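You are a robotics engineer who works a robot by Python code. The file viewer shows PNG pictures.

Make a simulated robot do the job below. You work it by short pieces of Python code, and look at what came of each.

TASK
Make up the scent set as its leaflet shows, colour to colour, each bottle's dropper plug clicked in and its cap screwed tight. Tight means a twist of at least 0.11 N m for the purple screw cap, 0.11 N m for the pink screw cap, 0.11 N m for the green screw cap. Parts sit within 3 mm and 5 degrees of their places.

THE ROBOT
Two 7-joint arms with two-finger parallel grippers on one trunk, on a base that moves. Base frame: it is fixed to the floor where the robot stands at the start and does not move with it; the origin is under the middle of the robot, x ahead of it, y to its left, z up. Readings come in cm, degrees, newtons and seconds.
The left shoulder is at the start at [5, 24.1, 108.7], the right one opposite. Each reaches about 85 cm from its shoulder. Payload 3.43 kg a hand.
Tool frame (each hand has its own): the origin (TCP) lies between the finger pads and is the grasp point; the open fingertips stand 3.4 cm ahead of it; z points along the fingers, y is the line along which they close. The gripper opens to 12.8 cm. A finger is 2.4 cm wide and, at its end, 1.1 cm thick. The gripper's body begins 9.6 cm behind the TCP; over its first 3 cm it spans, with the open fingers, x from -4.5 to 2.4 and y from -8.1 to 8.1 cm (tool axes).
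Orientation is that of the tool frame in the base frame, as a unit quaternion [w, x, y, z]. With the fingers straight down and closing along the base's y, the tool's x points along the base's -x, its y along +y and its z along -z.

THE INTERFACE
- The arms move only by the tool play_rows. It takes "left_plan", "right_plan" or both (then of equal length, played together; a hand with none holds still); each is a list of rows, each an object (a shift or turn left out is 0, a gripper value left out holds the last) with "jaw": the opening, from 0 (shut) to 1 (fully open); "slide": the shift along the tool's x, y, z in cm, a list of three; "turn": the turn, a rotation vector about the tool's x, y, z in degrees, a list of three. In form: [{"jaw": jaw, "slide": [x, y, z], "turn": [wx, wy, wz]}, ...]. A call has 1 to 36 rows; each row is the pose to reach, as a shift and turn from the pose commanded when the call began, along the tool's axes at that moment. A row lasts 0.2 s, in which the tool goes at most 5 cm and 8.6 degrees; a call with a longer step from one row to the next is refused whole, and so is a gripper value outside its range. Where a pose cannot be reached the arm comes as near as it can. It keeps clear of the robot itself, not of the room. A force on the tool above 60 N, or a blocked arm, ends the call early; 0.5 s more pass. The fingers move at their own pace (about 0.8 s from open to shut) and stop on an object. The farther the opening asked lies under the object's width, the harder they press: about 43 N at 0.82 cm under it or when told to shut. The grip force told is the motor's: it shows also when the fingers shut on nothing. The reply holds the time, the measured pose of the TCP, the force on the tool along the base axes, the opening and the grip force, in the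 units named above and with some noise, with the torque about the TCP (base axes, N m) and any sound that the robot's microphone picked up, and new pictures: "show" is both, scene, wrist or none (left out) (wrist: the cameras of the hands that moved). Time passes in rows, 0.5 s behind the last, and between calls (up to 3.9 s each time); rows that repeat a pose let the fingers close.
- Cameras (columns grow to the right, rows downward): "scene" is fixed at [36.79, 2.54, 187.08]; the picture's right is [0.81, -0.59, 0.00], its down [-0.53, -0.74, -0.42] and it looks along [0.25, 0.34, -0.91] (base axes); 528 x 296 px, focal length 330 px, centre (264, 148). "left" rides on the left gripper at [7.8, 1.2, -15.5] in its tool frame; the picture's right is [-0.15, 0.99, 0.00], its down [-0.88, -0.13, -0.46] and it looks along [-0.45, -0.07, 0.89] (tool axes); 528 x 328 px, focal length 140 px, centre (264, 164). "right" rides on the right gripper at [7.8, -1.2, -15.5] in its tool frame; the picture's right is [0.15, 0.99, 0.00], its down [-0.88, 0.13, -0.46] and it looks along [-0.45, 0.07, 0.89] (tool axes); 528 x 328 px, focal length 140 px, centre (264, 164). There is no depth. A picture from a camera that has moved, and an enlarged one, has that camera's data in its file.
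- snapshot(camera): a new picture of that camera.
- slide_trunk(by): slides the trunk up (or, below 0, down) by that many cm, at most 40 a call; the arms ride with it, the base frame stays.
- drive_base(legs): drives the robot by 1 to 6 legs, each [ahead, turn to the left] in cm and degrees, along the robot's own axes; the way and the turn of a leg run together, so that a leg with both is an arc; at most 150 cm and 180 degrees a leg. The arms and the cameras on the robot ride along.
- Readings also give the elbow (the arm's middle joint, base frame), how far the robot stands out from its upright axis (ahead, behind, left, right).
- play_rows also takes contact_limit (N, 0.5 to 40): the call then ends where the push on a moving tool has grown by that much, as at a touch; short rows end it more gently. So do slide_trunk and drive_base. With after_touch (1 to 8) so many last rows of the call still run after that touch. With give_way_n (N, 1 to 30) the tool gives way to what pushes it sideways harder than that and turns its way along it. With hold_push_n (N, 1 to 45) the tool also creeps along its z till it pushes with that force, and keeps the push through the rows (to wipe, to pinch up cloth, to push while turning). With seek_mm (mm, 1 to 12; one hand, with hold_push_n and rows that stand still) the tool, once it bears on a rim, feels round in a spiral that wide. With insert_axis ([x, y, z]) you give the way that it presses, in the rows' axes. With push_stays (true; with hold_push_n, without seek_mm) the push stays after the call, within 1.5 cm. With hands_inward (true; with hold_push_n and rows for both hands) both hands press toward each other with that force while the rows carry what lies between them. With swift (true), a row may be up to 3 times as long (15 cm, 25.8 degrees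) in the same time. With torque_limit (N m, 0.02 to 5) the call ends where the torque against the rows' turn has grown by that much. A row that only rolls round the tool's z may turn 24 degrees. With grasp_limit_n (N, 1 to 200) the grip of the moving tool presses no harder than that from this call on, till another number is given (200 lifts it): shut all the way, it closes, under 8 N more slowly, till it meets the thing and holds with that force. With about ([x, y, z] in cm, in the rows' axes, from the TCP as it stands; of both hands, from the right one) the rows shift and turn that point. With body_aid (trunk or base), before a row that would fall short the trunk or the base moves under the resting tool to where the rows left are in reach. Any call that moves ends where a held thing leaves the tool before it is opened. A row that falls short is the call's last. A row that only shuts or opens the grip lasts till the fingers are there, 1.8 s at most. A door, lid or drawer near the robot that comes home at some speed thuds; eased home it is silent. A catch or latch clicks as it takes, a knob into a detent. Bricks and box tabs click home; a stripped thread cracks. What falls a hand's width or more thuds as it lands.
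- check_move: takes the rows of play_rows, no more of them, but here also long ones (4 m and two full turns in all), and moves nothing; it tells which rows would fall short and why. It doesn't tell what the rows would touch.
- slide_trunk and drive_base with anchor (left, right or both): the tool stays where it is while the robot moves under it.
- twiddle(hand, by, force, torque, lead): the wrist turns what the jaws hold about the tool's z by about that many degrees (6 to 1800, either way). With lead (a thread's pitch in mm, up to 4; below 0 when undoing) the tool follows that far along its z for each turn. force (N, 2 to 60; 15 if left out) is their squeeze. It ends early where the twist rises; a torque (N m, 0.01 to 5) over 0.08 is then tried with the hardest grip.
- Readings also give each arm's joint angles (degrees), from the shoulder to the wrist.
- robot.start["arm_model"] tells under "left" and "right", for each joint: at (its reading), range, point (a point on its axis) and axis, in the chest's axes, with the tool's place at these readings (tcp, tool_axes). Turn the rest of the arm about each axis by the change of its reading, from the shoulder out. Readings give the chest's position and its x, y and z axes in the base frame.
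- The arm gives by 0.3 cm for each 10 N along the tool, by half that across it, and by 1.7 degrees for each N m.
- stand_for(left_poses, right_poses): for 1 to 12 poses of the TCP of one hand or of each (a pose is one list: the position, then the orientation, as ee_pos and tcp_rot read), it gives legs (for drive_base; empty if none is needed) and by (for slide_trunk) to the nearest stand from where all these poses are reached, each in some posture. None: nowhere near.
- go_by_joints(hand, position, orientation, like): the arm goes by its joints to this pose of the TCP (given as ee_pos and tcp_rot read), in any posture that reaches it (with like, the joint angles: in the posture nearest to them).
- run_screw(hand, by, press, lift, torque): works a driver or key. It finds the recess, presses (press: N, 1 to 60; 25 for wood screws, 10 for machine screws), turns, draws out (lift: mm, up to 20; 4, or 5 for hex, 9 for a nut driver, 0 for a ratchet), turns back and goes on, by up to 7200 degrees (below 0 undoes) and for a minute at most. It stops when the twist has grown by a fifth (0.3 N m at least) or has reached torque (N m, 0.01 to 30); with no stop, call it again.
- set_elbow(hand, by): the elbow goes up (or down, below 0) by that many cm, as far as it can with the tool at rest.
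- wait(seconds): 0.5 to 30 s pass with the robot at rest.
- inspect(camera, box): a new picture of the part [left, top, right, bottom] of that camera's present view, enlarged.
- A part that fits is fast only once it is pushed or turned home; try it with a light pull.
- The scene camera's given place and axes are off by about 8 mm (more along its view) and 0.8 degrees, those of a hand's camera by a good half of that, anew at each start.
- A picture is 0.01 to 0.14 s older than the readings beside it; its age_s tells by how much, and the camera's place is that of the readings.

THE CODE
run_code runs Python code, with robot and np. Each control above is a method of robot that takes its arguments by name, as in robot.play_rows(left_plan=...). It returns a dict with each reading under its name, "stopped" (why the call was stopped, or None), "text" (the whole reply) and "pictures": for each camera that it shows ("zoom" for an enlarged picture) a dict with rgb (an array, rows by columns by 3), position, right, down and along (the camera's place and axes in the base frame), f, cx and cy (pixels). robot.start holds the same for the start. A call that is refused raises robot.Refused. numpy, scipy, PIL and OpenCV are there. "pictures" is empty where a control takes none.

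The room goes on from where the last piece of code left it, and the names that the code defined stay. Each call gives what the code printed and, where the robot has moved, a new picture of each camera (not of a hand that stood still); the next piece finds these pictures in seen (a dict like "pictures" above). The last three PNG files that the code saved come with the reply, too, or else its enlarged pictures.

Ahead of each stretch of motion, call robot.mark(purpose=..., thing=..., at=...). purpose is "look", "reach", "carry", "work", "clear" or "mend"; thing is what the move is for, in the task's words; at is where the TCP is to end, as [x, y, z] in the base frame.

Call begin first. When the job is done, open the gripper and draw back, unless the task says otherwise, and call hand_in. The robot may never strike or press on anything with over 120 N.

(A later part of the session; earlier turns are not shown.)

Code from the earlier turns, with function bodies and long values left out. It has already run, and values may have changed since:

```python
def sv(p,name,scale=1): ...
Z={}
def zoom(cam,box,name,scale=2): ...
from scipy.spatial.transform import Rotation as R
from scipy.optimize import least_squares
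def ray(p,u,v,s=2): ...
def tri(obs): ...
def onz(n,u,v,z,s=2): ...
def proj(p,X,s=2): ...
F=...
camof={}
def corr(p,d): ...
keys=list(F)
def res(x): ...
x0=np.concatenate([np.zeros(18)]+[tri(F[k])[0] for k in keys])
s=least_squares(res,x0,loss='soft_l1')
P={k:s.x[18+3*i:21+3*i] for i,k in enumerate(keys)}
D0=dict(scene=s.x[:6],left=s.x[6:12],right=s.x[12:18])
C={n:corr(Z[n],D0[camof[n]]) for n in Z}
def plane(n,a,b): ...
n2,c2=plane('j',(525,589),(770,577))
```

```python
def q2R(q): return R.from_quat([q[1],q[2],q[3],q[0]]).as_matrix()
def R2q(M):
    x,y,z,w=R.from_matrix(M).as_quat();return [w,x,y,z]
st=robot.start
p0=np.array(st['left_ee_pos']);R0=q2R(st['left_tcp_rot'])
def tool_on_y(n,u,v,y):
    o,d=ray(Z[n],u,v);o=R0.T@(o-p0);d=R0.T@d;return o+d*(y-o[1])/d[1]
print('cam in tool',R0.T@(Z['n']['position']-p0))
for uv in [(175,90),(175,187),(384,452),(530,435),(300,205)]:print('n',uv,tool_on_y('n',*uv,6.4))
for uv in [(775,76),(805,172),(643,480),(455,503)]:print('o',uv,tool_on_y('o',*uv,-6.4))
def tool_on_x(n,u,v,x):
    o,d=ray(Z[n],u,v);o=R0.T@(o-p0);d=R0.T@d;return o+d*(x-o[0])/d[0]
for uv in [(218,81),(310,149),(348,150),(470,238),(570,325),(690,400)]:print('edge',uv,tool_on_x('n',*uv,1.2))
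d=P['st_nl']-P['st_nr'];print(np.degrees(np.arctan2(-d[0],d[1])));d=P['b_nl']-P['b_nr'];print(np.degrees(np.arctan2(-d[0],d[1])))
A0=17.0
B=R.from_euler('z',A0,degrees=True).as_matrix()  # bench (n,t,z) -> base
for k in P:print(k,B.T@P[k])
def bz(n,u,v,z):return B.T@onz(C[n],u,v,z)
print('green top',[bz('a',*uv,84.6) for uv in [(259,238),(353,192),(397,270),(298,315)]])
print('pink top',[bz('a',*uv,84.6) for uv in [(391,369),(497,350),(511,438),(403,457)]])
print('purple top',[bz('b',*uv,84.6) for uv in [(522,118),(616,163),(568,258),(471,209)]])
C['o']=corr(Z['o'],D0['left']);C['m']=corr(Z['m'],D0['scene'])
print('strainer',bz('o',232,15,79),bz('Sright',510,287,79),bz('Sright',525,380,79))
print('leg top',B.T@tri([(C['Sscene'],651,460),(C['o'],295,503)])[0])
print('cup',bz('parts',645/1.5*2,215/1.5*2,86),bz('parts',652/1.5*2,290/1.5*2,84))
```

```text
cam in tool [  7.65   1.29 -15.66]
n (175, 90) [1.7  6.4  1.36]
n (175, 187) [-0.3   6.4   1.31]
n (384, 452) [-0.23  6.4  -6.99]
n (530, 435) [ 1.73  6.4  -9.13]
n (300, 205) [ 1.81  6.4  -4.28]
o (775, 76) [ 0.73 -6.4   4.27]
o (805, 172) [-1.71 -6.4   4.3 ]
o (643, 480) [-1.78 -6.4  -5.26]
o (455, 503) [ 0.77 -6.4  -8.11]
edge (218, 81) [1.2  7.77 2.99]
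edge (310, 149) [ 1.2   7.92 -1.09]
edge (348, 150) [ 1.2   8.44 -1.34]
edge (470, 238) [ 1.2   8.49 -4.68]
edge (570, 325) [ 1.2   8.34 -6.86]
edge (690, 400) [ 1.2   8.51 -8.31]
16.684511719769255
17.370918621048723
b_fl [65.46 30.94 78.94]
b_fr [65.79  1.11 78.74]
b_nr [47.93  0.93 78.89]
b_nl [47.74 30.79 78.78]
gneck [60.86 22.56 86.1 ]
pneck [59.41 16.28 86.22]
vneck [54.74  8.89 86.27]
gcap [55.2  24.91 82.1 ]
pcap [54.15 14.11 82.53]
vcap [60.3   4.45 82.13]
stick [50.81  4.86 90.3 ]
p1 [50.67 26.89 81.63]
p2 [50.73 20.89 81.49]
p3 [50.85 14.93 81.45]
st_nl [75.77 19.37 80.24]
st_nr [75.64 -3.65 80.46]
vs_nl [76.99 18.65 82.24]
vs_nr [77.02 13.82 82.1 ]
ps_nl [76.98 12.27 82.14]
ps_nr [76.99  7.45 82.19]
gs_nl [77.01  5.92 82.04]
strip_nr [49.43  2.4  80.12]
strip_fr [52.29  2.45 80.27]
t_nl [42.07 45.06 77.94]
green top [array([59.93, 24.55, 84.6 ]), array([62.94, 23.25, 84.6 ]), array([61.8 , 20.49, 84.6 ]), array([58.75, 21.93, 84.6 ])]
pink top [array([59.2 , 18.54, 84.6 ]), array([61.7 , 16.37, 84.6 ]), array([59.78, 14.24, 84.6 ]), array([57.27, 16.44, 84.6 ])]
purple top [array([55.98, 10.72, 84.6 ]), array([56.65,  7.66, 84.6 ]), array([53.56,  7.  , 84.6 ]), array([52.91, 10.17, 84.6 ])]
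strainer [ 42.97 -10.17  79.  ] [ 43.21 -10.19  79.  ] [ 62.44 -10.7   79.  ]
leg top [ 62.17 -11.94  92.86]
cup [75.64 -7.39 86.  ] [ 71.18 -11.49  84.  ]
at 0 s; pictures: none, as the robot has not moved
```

```python
AM=st['arm_model']
def fk(hand,q,chest=None,cax=np.eye(3)):
    m=AM[hand];M=np.eye(3);t=np.zeros(3);pts=[];axs=[]
    if chest is None: chest=np.array([0,0,108.75])
    for i in range(7):
        a=np.array(m['axis'][i]);a/=np.linalg.norm(a);p=np.array(m['point'][i])
        pts.append(cax@(M@p+t)+chest);axs.append(cax@M@a)
        Ri=R.from_rotvec(a*np.radians(q[i]-m['at'][i])).as_matrix()
        t=M@(p-Ri@p)+t;M=M@Ri
    return cax@(M@np.array(m['tcp'])+t)+chest,cax@M@np.array(m['tool_axes']).T,np.array(pts),np.array(axs)
def Rw(psi,th=45):
    ps,t=np.radians([psi,th]);z=np.array([np.sin(t)*np.cos(ps),np.sin(t)*np.sin(ps),-np.cos(t)]);x=np.array([np.cos(t)*np.cos(ps),np.cos(t)*np.sin(ps),np.sin(t)])
    return B@np.stack([x,np.cross(z,x),z],1)
def ik(hand,p,M,q0,chest=None,cax=np.eye(3),it=60):
    q=np.array(q0,float);rg=np.array(AM[hand]['range'])
    for _ in range(it):
        t,Mt,pts,axs=fk(hand,q,chest,cax)
        e=np.concatenate([(p-t)/30,R.from_matrix(M@Mt.T).as_rotvec()])
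        if np.linalg.norm(e)<1e-4:break
        J=np.concatenate([np.cross(axs,t-pts)/30,axs],1).T
        dq=J.T@np.linalg.solve(J@J.T+1e-3*np.eye(6),e);dq*=min(1,0.3/np.abs(dq).max())
        q=np.clip(q+np.degrees(dq),rg[:,0],rg[:,1])
    return q,np.linalg.norm(e),pts
def row(pc,Mc,p,M,jaw=None):
    r=dict(slide=[float(v) for v in Mc.T@(p-pc)],turn=[float(v) for v in np.degrees(R.from_matrix(Mc.T@M).as_rotvec())])
    if jaw is not None:r['jaw']=float(jaw)
    return r
pl,Ml,_,_=fk('left',AM['left']['at'])
way=[([52,27,106],120,0),([50,25,104],60,12),([52,24,98],10,30),([57,24.3,91],-24,45)]
r=robot.check_move(left_plan=[row(pl,Ml,B@np.array(p),Rw(a,b)) for p,a,b in way]);print(r)
way=[([52,27,106],-120,10),([50,25,104],-70,25),([57,24.3,91],-24,45)]
r=robot.check_move(left_plan=[row(pl,Ml,B@np.array(p),Rw(a,b)) for p,a,b in way]);print(r)
poses=[([59.3,23.2,85],-24),([54.4,10.5,85],-79),([77.7,3.5,86.5],0),([49,27,83.6],0),([49,15,83.6],0),([79.4,3.5,89.5],45),([79.4,3.5,89.5],-50),([79.4,16.3,89.5],45),([79.4,16.3,89.5],-50),([78,-1.3,88],-10)]
r=robot.stand_for(left_poses=[list(B@np.array(p))+R2q(Rw(a)) for p,a in poses]);print(r)
o,d=ray(C['j'],521,492);o=B.T@o;d=B.T@d;print('bracket',o+d*(85.7-o[0])/d[0])
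for uv in [(185,362),(203,383),(133,445)]:
    o,d=ray(C['Sscene'],*uv);o=B.T@o;d=B.T@d;print('handle',o+d*(45-o[1])/d[1],o+d*(39.5-o[1])/d[1])
```

```text
{'stopped': None, 'text': "left hand would fall short: row 3, 4 (row 3: the arm would meet the robot's body; short by 5.7 cm and 48.0 degrees; another posture of the arm reaches the last pose; with body_aid the robot looks for a place from which the rows are in reach)", 'left hand would fall short': "row 3, 4 (row 3: the arm would meet the robot's body; short by 5.7 cm and 48.0 degrees; another posture of the arm reaches the last pose; with body_aid the robot looks for a place from which the rows are in reach)", 'pictures': {}}
{'stopped': None, 'text': 'left hand would fall short: row 1, 2, 3 (row 1: joint 6, 7 at its end (1 is at the shoulder); short by 0.5 cm and 11.0 degrees; another posture of the arm reaches the last pose; with body_aid the robot looks for a place from which the rows are in reach)', 'left hand would fall short': 'row 1, 2, 3 (row 1: joint 6, 7 at its end (1 is at the shoulder); short by 0.5 cm and 11.0 degrees; another posture of the arm reaches the last pose; with body_aid the robot looks for a place from which the rows are in reach)', 'pictures': {}}
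{'stopped': None, 'text': 'legs: [[0.0, -33.7], [27.04, 0.0], [0.0, 33.7]]\nby: 10.0', 'legs': [[0.0, -33.7], [27.04, 0.0], [0.0, 33.7]], 'by': 10.0, 'pictures': {}}
bracket [ 85.7   36.78 107.3 ]
handle [ 31.96  45.   102.24] [ 32.38  39.5  110.95]
handle [31.13 45.   95.07] [ 31.64  39.5  104.52]
handle [19.51 45.   96.03] [ 21.21  39.5  105.38]
at 0 s; pictures: scene
```

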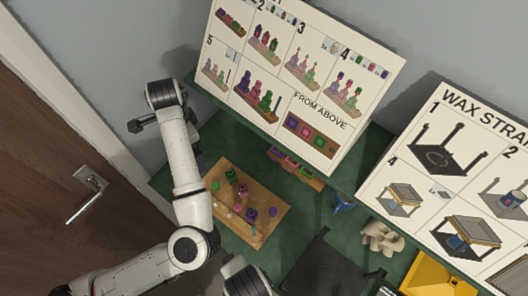

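```python
def family(hand,p,M,chest,cax,N=40,seed=0):
    rng=np.random.default_rng(seed);rg=np.array(AM[hand]['range']);out=[]
    for _ in range(N):
        q,e,pts=ik(hand,p,M,rng.uniform(rg[:,0],rg[:,1]),chest,cax,it=40)
        if e<2e-3: out.append((np.min(np.minimum(q-rg[:,0],rg[:,1]-q)),q,B.T@pts[3]))
    return sorted(out,key=lambda a:-a[0])
np.set_printoptions(precision=1)
import time
t0=time.time()
for p,a in poses:
    fam=family('left',B@np.array(p),Rw(a),np.array([0,0,108.75]),np.eye(3),N=16)
    print(p,a,len(fam))
    for m,q,e in sorted(fam,key=lambda a:a[2][2])[::max(1,len(fam)//4)]:print('    ',round(m),q,e)
print(time.time()-t0)
```

```text
[59.3, 23.2, 85] -24 8
     3 [  22.     2.1   35.4  119.9 -160.7  104.1  -33.6] [25.  20.  80.7]
     0 [   0.5   47.5   12.7  119.9   48.6  -74.4 -172. ] [20.6 43.1 88.1]
     24 [  78.9   89.3  -92.9  119.9 -124.8   39.    39.9] [ 23.1  50.5 108.2]
     24 [ -41.8   91.5   27.   119.9 -125.    37.8   41.1] [ 23.3  50.5 108.9]
[54.4, 10.5, 85] -79 7
     1 [  25.1   14.7   19.5  104.9 -123.9  114.3  -52.2] [28.1 25.6 82.6]
     19 [  20.5   33.4    5.8  104.9 -106.8   96.4  -43.5] [27.3 34.9 85.3]
     39 [ 21.7  53.1 -10.9 104.9 -91.8  76.4 -40.2] [27.5 42.5 91.9]
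     12 [ 116.1   71.  -134.9  104.9  -46.5   35.3  -58.6] [ 30.7  46.  112.5]
     2 [ 123.7   67.8 -145.3  104.9  -38.6   32.4  -64.2] [ 31.1  45.3 114.5]
     0 [ 124.7   67.2 -146.7  104.9  -37.2   31.9  -65.2] [ 31.2  45.1 114.8]
     1 [ 124.1   -2.4  145.9  104.9   88.9   72.4 -149.5] [ 37.2  13.6 124.8]
[77.7, 3.5, 86.5] 0 2
     0 [  51.3  -12.6   13.5   68.4  -27.   -72.3 -172. ] [33.8  8.3 91.3]
     26 [  53.7   11.9  -24.8   68.4    4.   -77.5 -146.3] [38.  19.4 92.2]
[49, 27, 83.6] 0 6
     0 [  -9.3   14.2   26.4  143.7   17.3  -94.1 -172. ] [11.4 30.6 79. ]
     0 [ -49.4   71.5   31.8  143.7 -153.1   67.5   67.7] [ 15.2  51.7 101.7]
     0 [ 112.9  102.6 -133.8  143.8   25.9  -64.1 -104.7] [ 16.6  52.1 105.4]
     0 [  84.8   99.3 -108.6  143.8 -155.2   61.4   81.7] [ 17.8  52.1 108.4]
     0 [ 66.6  98.8 -91.6 143.8  24.1 -60.2 -95.2] [ 18.4  51.9 109.8]
     0 [ 112.4  -23.   133.4  143.8  152.7   71.7 -123.8] [ 34.9   3.3 118.6]
[49, 15, 83.6] 0 4
     0 [  -0.7   -2.9    0.2  143.1  -13.9  -98.  -172. ] [12.9 19.6 77.8]
     1 [ 41.7  65.7 -61.2 143.1  21.1 -92.3 -94.3] [29.7 44.9 98.7]
     1 [ -59.3  126.7   32.3  143.1 -151.2   74.7  122.2] [ 35.7  39.6 117.2]
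     0 [-47.1 147.   15.4 143.1  27.8 -63.9 -36.5] [ 36.3  31.3 125.2]
[79.4, 3.5, 89.5] 45 0
[79.4, 3.5, 89.5] -50 8
     12 [  62.9    9.4    7.5   49.1 -151.6   79.2  -42.4] [40.3 18.5 96.6]
     0 [  64.4    3.6   20.8   49.1 -164.    81.6  -48.2] [40.  15.7 97.1]
     11 [ 92.8 -11.9 103.2  49.1 124.3  70.  -80.5] [ 39.9   8.3 109.8]
     7 [ 106.    28.4 -139.9   49.1  -15.7   33.3  -48.4] [ 41.8  26.6 115. ]
[79.4, 16.3, 89.5] 45 5
     19 [  67.2   -3.9   10.3   42.   -48.8  -82.3 -125.9] [39.3 11.4 98.6]
     27 [  67.4    4.9  -13.3   42.   -25.9  -87.9 -118.6] [40.5 15.1 98.7]
     5 [  77.4  -18.1   60.3   42.   -94.9  -65.2 -131.7] [ 37.7   5.3 103.2]
     2 [ 85.7 -20.6  84.8  42.   62.1  57.1  51. ] [ 37.5   4.3 106.7]
     2 [  90.   -20.5   97.2   42.  -130.4  -53.7 -126.1] [ 37.6   4.3 108.5]
[79.4, 16.3, 89.5] -50 10
     35 [  61.3   28.3   -3.3   47.8 -129.1   80.2  -47. ] [39.9 28.3 97.3]
     0 [  65.3   13.3   31.6   47.8 -164.    89.   -60.4] [40.9 21.2 97.8]
     24 [ 89.7   1.1  95.7  47.8 131.6  81.1 -87.3] [ 42.2  15.  108.4]
     6 [ 107.1   41.2 -140.8   47.8  -11.2   41.7  -62.5] [ 40.   33.3 114.3]
     0 [ 108.8   39.4 -147.    47.8   -3.5   41.4  -66. ] [ 40.2  32.6 115.1]
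[78, -1.3, 88] -10 2
     0 [  53.9   -6.7    1.6   64.4  -12.3  -73.7 -172. ] [35.7 10.6 92.2]
     5 [ 110.    15.5 -141.6   64.4  -97.3   32.9   71.3] [ 41.6  19.9 117.6]
1.154831886291504
at 0 s; pictures: none, as the robot has not moved
```

```python
def simway(way,head,dz,fwd=0,q0=None,verbose=True):
    cax=R.from_euler('z',head,degrees=True).as_matrix();chest=np.array([0,0,108.75+dz])+R.from_euler('z',head/2,degrees=True).apply([fwd,0,0])
    q=np.array(AM['left']['at'])
    for f in np.linspace(0,1,15):
        q,e,_=ik('left',pl,Ml,q,np.array([0,0,108.75])*(1-f)+chest*f,R.from_euler('z',head*f,degrees=True).as_matrix())
    prev=np.array([*(B.T@pl),163,0.]);rg=np.array(AM['left']['range'])
    if verbose:print('start',q)
    for w in way:
        w=np.array(w,float);mm=99;me=0
        for f in np.linspace(0,1,14)[1:]:
            x=prev*(1-f)+w*f;q,e,pts=ik('left',B@x[:3],Rw(x[3],x[4]),q,chest,cax);mm=min(mm,np.min(np.minimum(q-rg[:,0],rg[:,1]-q)));me=max(me,e)
        prev=w
        if verbose:print(w,'m',round(mm),'e',round(me,3),q.round(),(B.T@pts[3]).round())
    return chest,cax
way=[[54,25.5,96,-24,45],[59.3,23.2,85,-24,45],[77.7,3.5,86.5,0,45],[58.1,17.4,85,-41,45],[77.7,9.9,86.5,0,45],[54.4,10.5,85,-79,45],[77.7,16.3,86.5,0,45],[49,27,83.6,0,45],[78,16.3,92,0,45],[49,15,83.6,0,45],[78,3.5,92,0,45],[55.2,24.9,82.3,30,45],[79.4,3.5,89.5,45,45],[79.4,3.5,89.5,-50,45],[60.3,4.5,82.3,-60,45],[79.4,16.3,89.5,45,45],[79.4,16.3,89.5,-50,45],[50,4.9,87,0,45],[78,-1.3,88,-10,45]]
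for head,dz in [(-30,11),(-40,11)]:
    print(head,dz);chest,cax=simway(way,head,dz)
    for ww in (way[:11],way[:1]+way[11:]):
        rows=[row(pl,Ml,cax.T@(pl-chest)+[0,0,108.75],cax.T@Ml)]
        for w in [[54,27,102,70,22]]+ww: rows.append(row(pl,Ml,cax.T@(B@np.array(w[:3])-chest)+[0,0,108.75],cax.T@Rw(w[3],w[4])))
        rr=[dict(slide=[5,-25,5],turn=[0,0,0])]*len(rows)
        try:print(robot.check_move(left_plan=rows,right_plan=rr)['text'])
        except robot.Refused as e:print('ref',e)
```

```text
-30 11
start [110.6  16.3  76.2 108.5  68.8  90.8  82.6]
[ 54.   25.5  96.  -24.   45. ] m 0 e 0.02 [ 100.   33.  105.  135.  124.  107. -146.] [ 51.   7. 123.]
[ 59.3  23.2  85.  -24.   45. ] m 9 e 0.0 [  94.   35.  129.  120.  139.   89. -147.] [ 52.   8. 120.]
[77.7  3.5 86.5  0.  45. ] m 0 e 0.0 [ 106.    6.  142.   95.  164.   25. -122.] [ 45.  -6. 127.]
[ 58.1  17.4  85.  -41.   45. ] m 2 e 0.0 [  92.   29.  129.  120.  133.   96. -154.] [ 51.   5. 119.]
[77.7  9.9 86.5  0.  45. ] m 7 e 0.0 [ 105.   13.  138.   97.  157.   32. -119.] [ 47.  -3. 126.]
[ 54.4  10.5  85.  -79.   45. ] m 1 e 0.0 [  88.   22.  125.  111.  113.  104. -171.] [ 50.   1. 118.]
[77.7 16.3 86.5  0.  45. ] m 5 e 0.0 [ 104.   19.  133.   97.  150.   40. -116.] [ 49.  -0. 125.]
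[49.  27.  83.6  0.  45. ] m 1 e 0.0 [  80.   34.  144.  136.  163.  101. -141.] [ 51.   8. 114.]
[78.  16.3 92.   0.  45. ] m 1 e 0.0 [ 110.   15.  127.  101.  141.   39. -108.] [ 47.  -1. 129.]
[49.  15.  83.6  0.  45. ] m 0 e 0.229 [ 107.   47.  147.  144.  164.   89. -172.] [ 52.  14. 124.]
[78.   3.5 92.   0.  45. ] m 0 e 0.286 [ 94. -11. 114.  99. 137.  38. -70.] [ 39. -13. 121.]
[55.2 24.9 82.3 30.  45. ] m 0 e 0.185 [ 36. -23.  98. 132. 164.  58. -31.] [25. -7. 96.]
[79.4  3.5 89.5 45.  45. ] m 0 e 0.093 [104.   5. 147.  68. 154. -32. -78.] [ 45.  -7. 125.]
[ 79.4   3.5  89.5 -50.   45. ] m 2 e 0.0 [  93.   17.  119.   79.  127.   74. -115.] [ 49.  -1. 120.]
[ 60.3   4.5  82.3 -60.   45. ] m 17 e 0.0 [  87.   10.  130.  111.  137.   93. -149.] [ 46.  -5. 117.]
[79.4 16.3 89.5 45.  45. ] m 0 e 0.0 [105.  11. 137.  80. 164. -14. -91.] [ 47.  -4. 126.]
[ 79.4  16.3  89.5 -50.   45. ] m 3 e 0.0 [ 100.   39.  124.   71.  112.   74. -123.] [ 52.  10. 122.]
[50.   4.9 87.   0.  45. ] m 0 e 0.429 [  99.  -23.  147.  144.  164.   61. -107.] [ 33. -16. 123.]
[ 78.   -1.3  88.  -10.   45. ] m 0 e 0.392 [ 97.  -6. 128.  94. 146.  35. -93.] [ 41. -11. 123.]
left hand would fall short: row 8, 9, 12, 13 (row 8: joint 3, 5 at its end (1 is at the shoulder); short by 18.0 cm and 221.0 degrees; another posture of the arm reaches the last pose; with body_aid the robot looks for a place from which the rows are in reach)
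left hand would fall short: row 5, 6, 7, 8, 9, 10, 11 (row 5: joint 1, 3 at its end (1 is at the shoulder); short by 23.8 cm and 11.0 degrees; another posture of the arm reaches the last pose; with body_aid the robot looks for a place from which the rows are in reach)
-40 11
start [117.4  30.9  70.1 107.9  66.4  87.4  77.7]
[ 54.   25.5  96.  -24.   45. ] m 0 e 0.003 [ 125.   53.   89.  131.  112.   97. -157.] [ 52.  11. 130.]
[ 59.3  23.2  85.  -24.   45. ] m 8 e 0.0 [ 127.   63.  111.  118.  124.   76. -164.] [ 52.  16. 127.]
[77.7  3.5 86.5  0.  45. ] m 0 e 0.002 [ 109.   19.  138.  101.  164.   31. -126.] [ 48.  -8. 128.]
[ 58.1  17.4  85.  -41.   45. ] m 2 e 0.0 [  91.   47.  128.  118.  128.   98. -159.] [ 54.   5. 119.]
[77.7  9.9 86.5  0.  45. ] m 8 e 0.0 [ 108.   26.  133.  102.  156.   39. -122.] [ 50.  -5. 127.]
[ 54.4  10.5  85.  -79.   45. ] m 0 e 0.015 [  75.   33.  124.  111.  117.  115. -172.] [ 51.  -1. 112.]
[77.7 16.3 86.5  0.  45. ] m 2 e 0.0 [  99.   29.  126.  100.  149.   49. -111.] [ 51.  -4. 123.]
[49.  27.  83.6  0.  45. ] m 0 e 0.009 [  75.   56.  147.  133.  154.  104. -148.] [ 53.  11. 114.]
[78.  16.3 92.   0.  45. ] m 5 e 0.0 [ 106.   25.  118.  104.  141.   49. -105.] [ 50.  -5. 126.]
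[49.  15.  83.6  0.  45. ] m 0 e 0.152 [ 104.   62.  147.  144.  164.   95. -172.] [ 54.  13. 121.]
[78.   3.5 92.   0.  45. ] m 0 e 0.204 [ 109.   10.  126.  105.  147.   34. -102.] [ 44. -12. 128.]
[55.2 24.9 82.3 30.  45. ] m 0 e 0.245 [ 15. -22.  95. 133. 164.  65. -13.] [19. -3. 91.]
[79.4  3.5 89.5 45.  45. ] m 0 e 0.095 [ 55.  -1.  68.  79. 102.  63.  39.] [ 38. -12. 102.]
[ 79.4   3.5  89.5 -50.   45. ] m 0 e 0.0 [ 60.  21.  94.  83. 164.  97. -93.] [ 47.  -4. 105.]
[ 60.3   4.5  82.3 -60.   45. ] m 0 e 0.002 [  57.    7.  116.  113.  163.  115. -126.] [ 41.  -9. 102.]
[79.4 16.3 89.5 45.  45. ] m 0 e 0.0 [110.  25. 135.  87. 129.  -9. -62.] [ 49.  -5. 128.]
[ 79.4  16.3  89.5 -50.   45. ] m 16 e 0.0 [  70.   43.  110.   72.  144.   97. -112.] [ 53.   4. 112.]
[50.   4.9 87.   0.  45. ] m 0 e 0.288 [ 118.   47.  147.  144.  164.   87. -172.] [ 53.   6. 128.]
[ 78.   -1.3  88.  -10.   45. ] m 0 e 0.341 [ 78.  -4. 107. 100. 150.  54. -73.] [ 39. -17. 113.]
left hand would fall short: row 8, 9, 12 (row 8: joint 7 at its end (1 is at the shoulder); short by 1.3 cm and 18.0 degrees; another posture of the arm reaches the last pose; with body_aid the robot looks for a place from which the rows are in reach)
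left hand would fall short: row 5, 6, 7, 8, 10, 11 (row 5: joint 1, 3 at its end (1 is at the shoulder); short by 15.0 cm and 7.0 degrees; another posture of the arm reaches the last pose; with body_aid the robot looks for a place from which the rows are in reach)
at 0 s; pictures: scene
```

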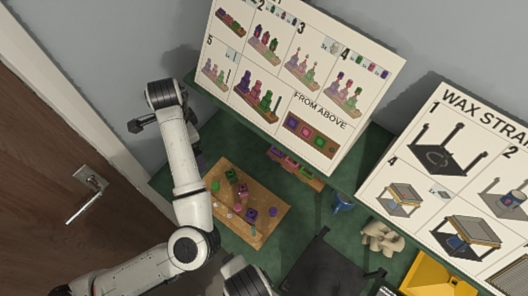

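```python
for h in ['left','right']:
    t,M,pts,axs=fk(h,np.zeros(7),np.zeros(3));print(h,t,'\n',M,'\n',np.concatenate([pts,axs],1))
```

```text
left [  5.   24.1 -84.6] 
 [[-1.  0. -0.]
 [ 0.  1. -0.]
 [ 0. -0. -1.]] 
 [[  5.   17.7   0.    0.   -1.    0. ]
 [  5.   24.1   0.    1.    0.    0. ]
 [  5.   24.1  -9.3   0.    0.    1. ]
 [  7.   24.1 -31.   -0.   -1.    0. ]
 [  5.   24.1 -40.6   0.    0.    1. ]
 [  5.   24.1 -61.   -0.   -1.    0. ]
 [  5.   24.1 -66.5   0.    0.    1. ]]
right [  5.  -24.1 -84.6] 
 [[-1.  0.  0.]
 [ 0.  1.  0.]
 [-0.  0. -1.]] 
 [[  5.  -17.7   0.    0.   -1.    0. ]
 [  5.  -24.1   0.   -1.    0.   -0. ]
 [  5.  -24.1  -9.3   0.   -0.   -1. ]
 [  7.  -24.1 -31.    0.   -1.   -0. ]
 [  5.  -24.1 -40.6   0.    0.   -1. ]
 [  5.  -24.1 -61.    0.   -1.   -0. ]
 [  5.  -24.1 -66.5   0.    0.   -1. ]]
at 0 s; pictures: none, as the robot has not moved
```

```python
T0=np.diag([-1.,1,-1]);RG=np.array(AM['left']['range'])
def Ry(a):c,s=np.cos(a),np.sin(a);return np.array([[c,0,s],[0,1,0],[-s,0,c]])
SW=np.arange(-180,180,5.)
def aik(p,M,chest,cax,sw=SW):
    # swivel 0 = elbow down, + = outward(left). returns q[nsw,2(wrist branch),7], elbow(base)
    pc=cax.T@(p-chest);Mc=cax.T@M;S=np.array([5,24.12,0]);w=pc-23.6*Mc[:,2]-S;L=np.linalg.norm(w)
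    l1=np.hypot(31,2);l2=np.hypot(30,2);c=(L*L-l1*l1-l2*l2)/(2*l1*l2)
    if abs(c)>1:return None,None
    q4=np.arccos(c)+np.arctan2(2,31)+np.arctan2(2,30)
    e0=np.array([2,0,-31.]);w0=e0+Ry(-q4)@[-2,0,-30.];a0=w0/L;b0=e0-a0*(a0@e0);b0/=np.linalg.norm(b0);F0=np.stack([a0,b0,np.cross(a0,b0)],1)
    a=w/L;dn=np.array([-.5,0,-1.]);dn-=a*(a@dn);dn/=np.linalg.norm(dn);lf=np.cross(a,dn)
    s=np.radians(sw)[:,None];b=dn*np.cos(s)+lf*np.sin(s);F1=np.stack([np.tile(a,(len(sw),1)),b,np.cross(a,b)],2);Rs=F1@F0.T
    E=R.from_matrix(Rs).as_euler('YXZ');q123=np.stack([-E[:,0],E[:,1],E[:,2]],1)
    Rwr=np.transpose(Rs@Ry(-q4),(0,2,1))@Mc@T0.T;W=R.from_matrix(Rwr).as_euler('ZYZ')
    wa=np.stack([W[:,0],-W[:,1],W[:,2]],1);wb=np.stack([W[:,0]+np.pi,W[:,1],W[:,2]+np.pi],1);wb=(wb+np.pi)%(2*np.pi)-np.pi
    q=np.stack([np.concatenate([q123,np.full((len(sw),1),q4),x],1) for x in (wa,wb)],1)
    return np.degrees(q),(Rs@e0+S)@cax.T+chest
def marg(q):return np.min(np.minimum(q-RG[:,0],RG[:,1]-q),-1)
FL=np.diag([-1.,-1,1])
q,e=aik(pl,Ml,np.array([0,0,108.75]),np.eye(3));m=marg(q)
for i in range(len(SW)):
    for b in (0,1):
        if m[i,b]>0:print(SW[i],b,q[i,b].round(),(B.T@e[i]).round())
def stand(head,dz,x=0,y=0):return np.array([x,y,108.75+dz]),R.from_euler('z',head,degrees=True).as_matrix()
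for head,dz in [(0,12),(-20,12),(-30,12)]:
  for flip,br in [(1,0),(1,1),(0,1),(0,0)]:
    print('head',head,'dz',dz,'cam below' if flip else 'cam top','j6<0' if br==0 else 'j6>0');s_=[]
    for w in way:
        q,e=aik(B@np.array(w[:3]),Rw(w[3],w[4])@(FL if flip else np.eye(3)),*stand(head,dz))
        if q is None:s_.append('none');continue
        ok=(marg(q[:,br])>3)&((e@B)[:,1]<36);dd=np.diff(np.r_[0,ok,0]);s_.append(','.join('%d:%d'%(SW[a],SW[b-1]) for a,b in zip(np.where(dd>0)[0],np.where(dd<0)[0])))
    print('   ',' | '.join(s_))
```

```text
-180.0 0 [ 154.   -0.  140.   82. -163.  -78.  -40.] [ 27.  18. 136.]
-180.0 1 [154.  -0. 140.  82.  17.  78. 140.] [ 27.  18. 136.]
-175.0 0 [ 152.   -3.  136.   82. -159.  -79.  -43.] [ 27.  17. 135.]
-175.0 1 [152.  -3. 136.  82.  21.  79. 137.] [ 27.  17. 135.]
-170.0 0 [ 149.   -5.  132.   82. -154.  -81.  -46.] [ 28.  15. 135.]
-170.0 1 [149.  -5. 132.  82.  26.  81. 134.] [ 28.  15. 135.]
-165.0 0 [ 147.   -7.  128.   82. -150.  -82.  -49.] [ 28.  14. 134.]
-165.0 1 [147.  -7. 128.  82.  30.  82. 131.] [ 28.  14. 134.]
-160.0 0 [ 144.   -9.  124.   82. -146.  -84.  -52.] [ 29.  13. 133.]
-160.0 1 [144.  -9. 124.  82.  34.  84. 128.] [ 29.  13. 133.]
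-155.0 0 [ 142.  -11.  120.   82. -142.  -86.  -55.] [ 30.  12. 132.]
-155.0 1 [142. -11. 120.  82.  38.  86. 125.] [ 30.  12. 132.]
-150.0 0 [ 139.  -12.  116.   82. -138.  -88.  -58.] [ 30.  11. 131.]
-150.0 1 [139. -12. 116.  82.  42.  88. 122.] [ 30.  11. 131.]
-145.0 0 [ 136.  -13.  111.   82. -135.  -90.  -60.] [ 31.  10. 130.]
-145.0 1 [136. -13. 111.  82.  45.  90. 120.] [ 31.  10. 130.]
-140.0 0 [ 132.  -15.  106.   82. -131.  -93.  -62.] [ 32.   9. 129.]
-140.0 1 [132. -15. 106.  82.  49.  93. 118.] [ 32.   9. 129.]
-135.0 0 [ 129.  -15.  102.   82. -127.  -95.  -64.] [ 33.   9. 128.]
-135.0 1 [129. -15. 102.  82.  53.  95. 116.] [ 33.   9. 128.]
-130.0 0 [ 126.  -16.   97.   82. -124.  -98.  -66.] [ 34.   8. 126.]
-130.0 1 [126. -16.  97.  82.  56.  98. 114.] [ 34.   8. 126.]
-125.0 0 [ 123.  -16.   92.   82. -120. -101.  -68.] [ 34.   8. 125.]
-125.0 1 [123. -16.  92.  82.  60. 101. 112.] [ 34.   8. 125.]
-120.0 0 [ 119.  -16.   88.   82. -117. -104.  -70.] [ 35.   7. 124.]
-120.0 1 [119. -16.  88.  82.  63. 104. 110.] [ 35.   7. 124.]
-115.0 0 [ 116.  -16.   83.   82. -114. -107.  -71.] [ 36.   7. 122.]
-115.0 1 [116. -16.  83.  82.  66. 107. 109.] [ 36.   7. 122.]
-110.0 0 [ 113.  -15.   78.   82. -110. -110.  -72.] [ 37.   7. 121.]
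-110.0 1 [113. -15.  78.  82.  70. 110. 108.] [ 37.   7. 121.]
-105.0 0 [ 109.  -14.   73.   82. -107. -113.  -74.] [ 37.   8. 119.]
-105.0 1 [109. -14.  73.  82.  73. 113. 106.] [ 37.   8. 119.]
65.0 0 [ 132.   63. -106.   82.  105. -114.   19.] [ 31.  44. 119.]
65.0 1 [ 132.   63. -106.   82.  -75.  114. -161.] [ 31.  44. 119.]
70.0 0 [ 138.   62. -115.   82.  109. -111.   18.] [ 30.  44. 120.]
70.0 1 [ 138.   62. -115.   82.  -71.  111. -162.] [ 30.  44. 120.]
75.0 0 [ 144.   61. -124.   82.  112. -108.   17.] [ 30.  44. 122.]
75.0 1 [ 144.   61. -124.   82.  -68.  108. -163.] [ 30.  44. 122.]
80.0 0 [ 149.   59. -132.   82.  115. -105.   15.] [ 29.  43. 123.]
80.0 1 [ 149.   59. -132.   82.  -65.  105. -165.] [ 29.  43. 123.]
85.0 0 [ 154.   56. -140.   82.  119. -102.   14.] [ 28.  43. 124.]
85.0 1 [ 154.   56. -140.   82.  -61.  102. -166.] [ 28.  43. 124.]
90.0 0 [ 157.   54. -146.   82.  122.  -99.   12.] [ 28.  42. 126.]
90.0 1 [ 157.   54. -146.   82.  -58.   99. -168.] [ 28.  42. 126.]
175.0 1 [156.   2. 144.  82.  13.  77. 143.] [ 26.  20. 136.]
head 0 dz 12 cam below j6<0
    -175:-125,-40:10 | -150:-120,-55:15 | -35:140 | -150:-125,-50:20 | -140:-135,-45:135 | -150:-120,-25:25 | -145:-120,-60:130 | -135:-135,-25:20 | -145:-125,-55:125 | -20:30 | -30:140 | -25:35 | none | -145:120 | -140:-135,-40:40,125:125 | -115:140 | -150:105 | -15:140 | -35:140
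head 0 dz 12 cam below j6>0
    -175:-125,-30:5 | -150:-120,-30:15 | -20:-5,65:140 | -150:-125,-35:20 | -140:-135,-45:-45,55:135 | -150:-120,-25:25 | -145:-120,-60:-35,45:130 |  | -145:-125,-55:-35,40:125 |  | -15:-5,60:140 | -25:15 | none | -145:-75,-20:135 | -140:-135,-30:40,125:125 | -140:20,70:140 | -150:-80,-30:130 | -15:25,105:140 | 55:140
head 0 dz 12 cam top j6>0
    -175:-125,-30:10 | -150:-120,-30:15 | -35:-5,65:140 | -150:-125,-35:20 | -140:-135,-45:-20,55:135 | -150:-120,-25:25 | -145:-120,-60:-35,45:130 |  | -145:-125,-55:-35,40:125 |  | -30:-5,60:140 | -25:15 | none | -145:-75,-20:135 | -140:-135,-30:40,125:125 | -140:20,70:140 | -150:-80,-30:130 | -15:25,105:140 | -35:-15,55:140
head 0 dz 12 cam top j6<0
    -175:-125,-40:5 | -150:-120,-55:15 | -20:140 | -150:-125,-50:20 | -140:-135,-45:-45,-5:135 | -150:-120,-25:25 | -145:-120,-60:-35,5:130 | -135:-135,-25:-15,15:20 | -145:-125,-55:-35,5:125 | -5:30 | -15:140 | -25:35 | none | -145:120 | -140:-135,-40:40,125:125 | -115:140 | -150:105 | -15:140 | 0:140
head -20 dz 12 cam below j6<0
    -180:-120,-25:15,170:175 | -180:20,140:145 | -145:-115,-65:120 | -175:20,135:140 | -150:110 | -145:-120,-20:25 | -160:60,90:105 | -140:-85,-20:30,145:155 | -165:50,95:95 | -15:25 | -150:-120,-65:115 | -140:-125,-30:30 | -120:135 | -160:110 | -155:35 | -135:120 | -170:50,95:100 | -20:115 | -145:-120,-65:120
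head -20 dz 12 cam below j6>0
    -180:-120,-25:15,155:175 | -180:-115,-50:20,140:175 | -145:-115,-65:-50,60:120 | -180:-105,-55:20,135:175 | -150:-45,50:110 | -175:-120,-20:25 | -160:-65,35:60,90:105 | -20:-5,20:25,145:155 | -165:-60,25:50,95:95 |  | -150:-120,-65:-50,50:115 | -30:-5 | -145:20,65:135 | -160:-85,-35:110 | -155:-100,-45:35 | -150:10,60:120 | -170:-90,-45:50,95:105 | -20:25 | -145:-120,-65:-40,50:120
head -20 dz 12 cam top j6>0
    -180:-120,-25:15,170:175 | -180:-115,-50:20,140:145 | -145:-115,-65:-25,60:120 | -175:-105,-55:20,135:140 | -150:-45,50:110 | -145:-120,-20:25 | -160:-65,35:60,90:105 | -20:25,145:155 | -165:-60,25:50,95:95 |  | -150:-120,-65:-25,50:115 | -30:-5 | -145:20,65:135 | -160:-85,-35:110 | -155:-100,-45:35 | -150:10,60:120 | -170:-90,-45:50,95:105 | -20:25 | -145:-120,-65:-40,50:120
head -20 dz 12 cam top j6<0
    -180:-120,-25:15,155:175 | -180:20,140:175 | -145:-115,-65:-50,-15:120 | -180:20,135:175 | -150:-40,-5:110 | -175:-120,-20:25 | -160:-30,0:60,90:105 | -140:-85,-20:-5,20:30,145:155 | -165:-35,0:50,95:95 | -10:25 | -150:-120,-65:-50,-10:115 | -140:-125,-30:30 | -120:135 | -160:110 | -155:35 | -135:120 | -170:50,95:100 | -20:115 | -145:-120,-65:-40,0:120
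head -30 dz 12 cam below j6<0
    -180:-130,-20:30,170:175 | -180:30 | -155:105 | -170:-115,-55:30 | -165:95 | -130:-125,-15:30,140:140 | -175:85 | -175:-170,-125:-55,0:35,155:155 | -180:55,165:175 |  | -165:100 | -145:-105,-30:35,125:125 | -130:120 | -175:95 | -165:40,125:125 | -160:-155,-140:105 | -180:65,80:80,165:175 |  | -155:105
head -30 dz 12 cam below j6>0
    -180:-130,-20:30,170:175 | -180:-115,-60:30,150:175 | -150:-50,55:105 | -180:-115,-55:30,150:175 | -160:-65,45:95 | -180:-125,-15:30,140:175 | -175:-85,25:85 | -180:-170,-80:-55,0:5,30:35,155:175 | -180:-70,15:55,170:175 |  | -160:-45,45:100 |  | -150:15,60:120 | -175:-95,-40:95 | -165:-105,-55:40,125:125 | -160:5,55:105 | -180:-95,-50:65,80:80,165:175 |  | -155:-55,45:105
head -30 dz 12 cam top j6>0
    -180:-130,-20:30,170:175 | -180:-115,-60:30 | -150:-40,55:105 | -170:-115,-55:30 | -160:-65,45:95 | -130:-125,-15:30,140:140 | -175:-85,25:85 | -175:-170,-80:-55,0:35,155:155 | -180:-70,15:55,170:175 |  | -160:-35,45:100 |  | -150:15,60:120 | -175:-95,-40:95 | -165:-105,-55:40,125:125 | -160:5,55:105 | -180:-95,-50:65,80:80,165:175 |  | -155:-55,45:105
head -30 dz 12 cam top j6<0
    -180:-130,-20:30,170:175 | -180:30,150:175 | -155:-50,-15:105 | -180:-115,-55:30,150:175 | -165:-40,-5:95 | -180:-125,-15:30,140:175 | -175:-30,0:85 | -180:-170,-125:-55,0:5,30:35,155:175 | -180:-30,0:55,165:175 |  | -165:-45,-10:100 | -145:-105,-30:35,125:125 | -130:120 | -175:95 | -165:40,125:125 | -160:-155,-140:105 | -180:65,80:80,165:175 |  | -155:-35,-5:105
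at 0 s; pictures: none, as the robot has not moved
```

```python
def Rb(psi,th=45):return Rw(psi,th)@FL
def handpts(w=12.8):
    L=[]
    for s in(-1,1):
        for z,tk in [(3.4,1.1),(-1,1.3),(-1.3,1.9),(-5,2),(-9,2)]:
            for x in(-1.2,1.2):L+=[[x,s*w/2,z],[x,s*(w/2+tk),z]]
    for y in np.linspace(-8.1,8.1,9):
        for x in(-4.5,-1,2.4):
            for z in(-9.6,-12.6,-15):L.append([x,y,z])
    for x in(6.3,9.8):
        for y in(-.6,2.8):
            for z in(-15,-18.3):L.append([x,y,z])
    for y in(-3,3):L+=[[-6.5,y,-14],[-6.5,y,-19]]
    return np.array(L)
def boxd(X,lo,hi):
    d=np.maximum(np.array(lo)-X,X-np.array(hi));return np.linalg.norm(np.maximum(d,0),axis=-1)+np.minimum(d.max(-1),0)
OBS=dict(wallL=([-100,44,0],[200,80,300]),wallB=([85.3,-200,0],[120,80,300]),shelf=([65.5,-100,114.3],[90,45,160]),table=([42,-100,70],[90,45,78]),handle=([17,37.5,97],[36,46,110]),strainer=([42,-32,78],[64,-10,94]),cup=([70,-17,78],[82,-7,88]),stick=([50.2,4.2,78],[51.4,5.5,90.5]),bracket=([68,35,106],[86,39,115]))
def clear(p,M,w=12.8,elbow=None,sh=None,extra={}):
    X=(handpts(w)@M.T+p);r=np.zeros(len(X));wr=p-23.6*M[:,2]
    X=np.vstack([X,wr]);r=np.r_[r,5]
    if elbow is not None:
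        X=np.vstack([X]+[wr+(elbow-wr)*f for f in np.linspace(.15,1,7)]);r=np.r_[r,[3.5,3.5,3.5,4,4.5,5,6]]
    X=X@B;d={k:float((boxd(X,*v)-r).min()) for k,v in {**OBS,**extra}.items()};k=min(d,key=d.get);return k,round(d[k],1)
for head,dz,anch in [(-18,13,'both'),(-18,13,'base'),(0,13,'none')]:
    chest,cax=stand(head,dz);q=np.array(AM['left']['at'])
    pp=pl if anch=='both' else pl+[0,0,dz]
    for f in np.linspace(0,1,15):q,e,_=ik('left',pl+(pp-pl)*f,Ml,q,*stand(head*f,dz*f))
    qg,e=aik(B@np.array([53,25,95]),Rb(-24),chest,cax,np.array([0.]));qg=qg[0,0];print(head,dz,anch,q,qg)
    for f in np.linspace(0,1,11):
        t,M,pts,_=fk('left',q+(qg-q)*f,chest,cax);print('  ',B.T@t,B.T@pts[5],B.T@pts[3],clear(t,M,12.8,pts[3]))
for head in(0,-10,-18,-25):
    print(head)
    for w in way:
        q,e=aik(B@np.array(w[:3]),Rb(w[3]),*stand(head,13),np.array([5.]))
        if head==-18:print('  ',w,None if q is None else (q[0,0].round(),(B.T@e[0]).round()))
        else:print(None if q is None else round(q[0,0,3]),end=' ')
```

```text
-18 13 both [103.5   0.1  82.  106.8  74.7  93.5  89.6] [-21.2  11.   63.7 135.6  51.7 -89.5 -21.1]
   [ 54.2  29.4 108. ] [ 54.2  29.4 131.6] [ 43.7   1.3 129.3] ('shelf', 4.3)
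   [ 50.9  39.9 106.4] [ 53.7  29.6 127.4] [ 44.8   1.3 122.6] ('wallL', -4.0)
   [ 47.8  48.6 110.1] [ 52.7  30.  123.8] [ 44.6   2.1 116. ] ('wallL', -11.6)
   [ 46.8  53.4 117.3] [ 51.2  30.5 120.8] [ 43.3   3.7 109.7] ('wallL', -14.5)
   [ 48.8  53.6 125.2] [ 49.4  31.  118.3] [ 40.9   6.  103.9] ('wallL', -13.4)
   [ 53.3  49.4 130.6] [ 47.5  31.5 116.4] [37.6  9.1 99. ] ('wallL', -9.0)
   [ 58.9  42.4 131.3] [ 45.6  31.8 115. ] [33.5 12.6 95.2] ('wallL', -2.6)
   [ 63.4  34.6 126.5] [ 43.6  32.  113.9] [28.9 16.5 92.7] ('shelf', -4.2)
   [ 64.6  28.2 117. ] [ 41.6  32.1 113. ] [23.9 20.7 91.5] ('shelf', -0.9)
   [ 61.1  24.8 105.5] [ 39.7  32.  112.3] [18.9 24.9 91.7] ('handle', 2.0)
   [53. 25. 95.] [ 37.8  31.8 111.7] [14.1 28.9 93.4] ('handle', 1.2)
-18 13 base [116.5   1.3  71.   93.7  61.4 104.6  94.7] [-21.2  11.   63.7 135.6  51.7 -89.5 -21.1]
   [ 54.2  29.4 121. ] [ 54.2  29.4 144.6] [ 41.9   3.3 136.1] ('shelf', 4.3)
   [ 53.7  38.3 117. ] [ 56.   28.4 138.4] [ 44.3   2.2 129.2] ('wallL', -2.3)
   [ 52.3  46.1 117.8] [ 56.4  28.  132.4] [ 45.3   2.2 121.9] ('wallL', -9.2)
   [ 51.9  51.  122.1] [ 55.7  28.2 127. ] [ 44.8   3.1 114.6] ('wallL', -12.2)
   [ 53.6  51.8 127.8] [ 54.1  28.8 122.4] [ 43.    5.  107.7] ('wallL', -11.4)
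   [ 57.5  48.3 131.8] [ 51.8  29.5 118.7] [ 39.8   7.8 101.7] ('wallL', -7.9)
   [ 62.2  41.9 131.8] [ 49.2  30.3 115.9] [35.7 11.4 96.8] ('shelf', -2.3)
   [ 65.9  34.4 126.7] [ 46.3  31.  113.9] [30.7 15.5 93.5] ('shelf', -6.8)
   [ 66.3  28.1 117.1] [ 43.4  31.5 112.7] [25.2 19.9 91.7] ('shelf', -2.7)
   [ 62.1  24.7 105.4] [ 40.5  31.8 112. ] [19.5 24.5 91.7] ('handle', 2.6)
   [53. 25. 95.] [ 37.8  31.8 111.7] [14.1 28.9 93.4] ('handle', 1.2)
0 13 none [112.1 -15.2  77.4  81.8  70.3 110.3 107.4] [ -2.9  16.2  32.4 129.6  38.5 -91.6 -17.5]
   [ 54.2  29.4 121. ] [ 54.2  29.4 144.6] [ 36.8   7.5 133.6] ('shelf', 4.3)
   [ 53.8  41.3 116.7] [ 54.7  32.  138.4] [ 39.3   8.4 128. ] ('wallL', -5.5)
   [ 51.3  51.8 117.5] [ 54.1  34.2 133. ] [ 40.5   9.7 122. ] ('wallL', -15.2)
   [ 49.2  58.6 122.6] [ 52.6  35.9 128.5] [ 40.6  11.4 115.9] ('wallL', -16.7)
   [ 49.6  60.1 129.8] [ 50.7  37.  125. ] [ 39.5  13.5 110.1] ('wallL', -16.8)
   [ 53.1  56.5 135.4] [ 48.6  37.5 122.2] [ 37.2  15.8 104.7] ('wallL', -16.4)
   [ 58.6  49.1 136.4] [ 46.5  37.3 120. ] [ 33.9  18.5 100.1] ('wallL', -8.7)
   [ 63.6  40.2 131.3] [ 44.5  36.5 117.9] [29.8 21.4 96.4] ('shelf', -2.6)
   [ 65.3  32.  120.8] [ 42.4  35.2 115.9] [25.1 24.5 93.8] ('shelf', -4.1)
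   [ 61.9  26.7 107.4] [ 40.2  33.6 113.8] [20.  27.6 92.4] ('handle', 1.5)
   [53. 25. 95.] [ 37.8  31.8 111.7] [14.9 30.8 92.2] ('handle', 1.2)
0
128 109 57 106 64 94 68 128 73 128 62 113 None 37 89 26 35 123 54 -10
132 114 72 112 77 101 80 132 85 134 77 120 14 57 98 53 53 130 70 -18
   [54, 25.5, 96, -24, 45] (array([-24.,  16.,  63., 134.,  54., -87., -17.]), array([15., 32., 95.]))
   [59.3, 23.2, 85, -24, 45] (array([-21.,  13.,  47., 117.,  43., -68., -24.]), array([15., 29., 93.]))
   [77.7, 3.5, 86.5, 0, 45] (array([ 25.,  16.,   6.,  82.,  -7., -68.,  27.]), array([35., 16., 96.]))
   [58.1, 17.4, 85, -41, 45] (array([-18.,  15.,  44., 115.,  52., -74., -37.]), array([17., 29., 93.]))
   [77.7, 9.9, 86.5, 0, 45] (array([ 19.,  21.,  13.,  86.,  -0., -67.,  22.]), array([34., 20., 95.]))
   [54.4, 10.5, 85, -79, 45] (array([-10.,  21.,  39., 105.,  67., -93., -65.]), array([22., 29., 93.]))
   [77.7, 16.3, 86.5, 0, 45] (array([ 14.,  25.,  19.,  87.,   7., -65.,  16.]), array([33., 23., 95.]))
   [49, 27, 83.6, 0, 45] (array([-38.,  -5.,  45., 134.,  23., -56.,  -1.]), array([ 3., 26., 96.]))
   [78, 16.3, 92, 0, 45] (array([ 18.,  28.,  19.,  92.,   9., -74.,  15.]), array([35., 24., 97.]))
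   [49, 15, 83.6, 0, 45] (array([-35.,   2.,  15., 137., -10., -63.,  29.]), array([ 5., 28., 95.]))
   [78, 3.5, 92, 0, 45] (array([ 29.,  18.,   6.,  86.,  -5., -76.,  25.]), array([37., 16., 97.]))
   [55.2, 24.9, 82.3, 30, 45] (array([-21.,   7.,  23., 124., -19., -76.,  49.]), array([13., 26., 93.]))
   [79.4, 3.5, 89.5, 45, 45] (array([ 52.,  10.,  -3.,  45., -35., -85.,  74.]), array([ 42.,   7., 104.]))
   [79.4, 3.5, 89.5, -50, 45] (array([ 31.,  31.,  13.,  67.,  47., -69., -39.]), array([ 40.,  22., 100.]))
   [60.3, 4.5, 82.3, -60, 45] (array([ -5.,  18.,  26., 103.,  50., -74., -46.]), array([23., 26., 92.]))
   [79.4, 16.3, 89.5, 45, 45] (array([ 38.,  21.,   4.,  65., -27., -86.,  63.]), array([ 40.,  15., 100.]))
   [79.4, 16.3, 89.5, -50, 45] (array([ 24.,  41.,  23.,  62.,  59., -73., -52.]), array([ 39.,  28., 102.]))
   [50, 4.9, 87, 0, 45] (array([-19.,   4.,  -4., 136., -25., -82.,  37.]), array([13., 23., 92.]))
   [78, -1.3, 88, -10, 45] (array([ 28.,  15.,   5.,  80.,  -2., -67.,  18.]), array([36., 15., 96.]))
-25
134 118 89 117 92 108 92 134 97 140 93 127 58 74 107 74 66 140 87
at 0 s; pictures: none, as the robot has not moved
```

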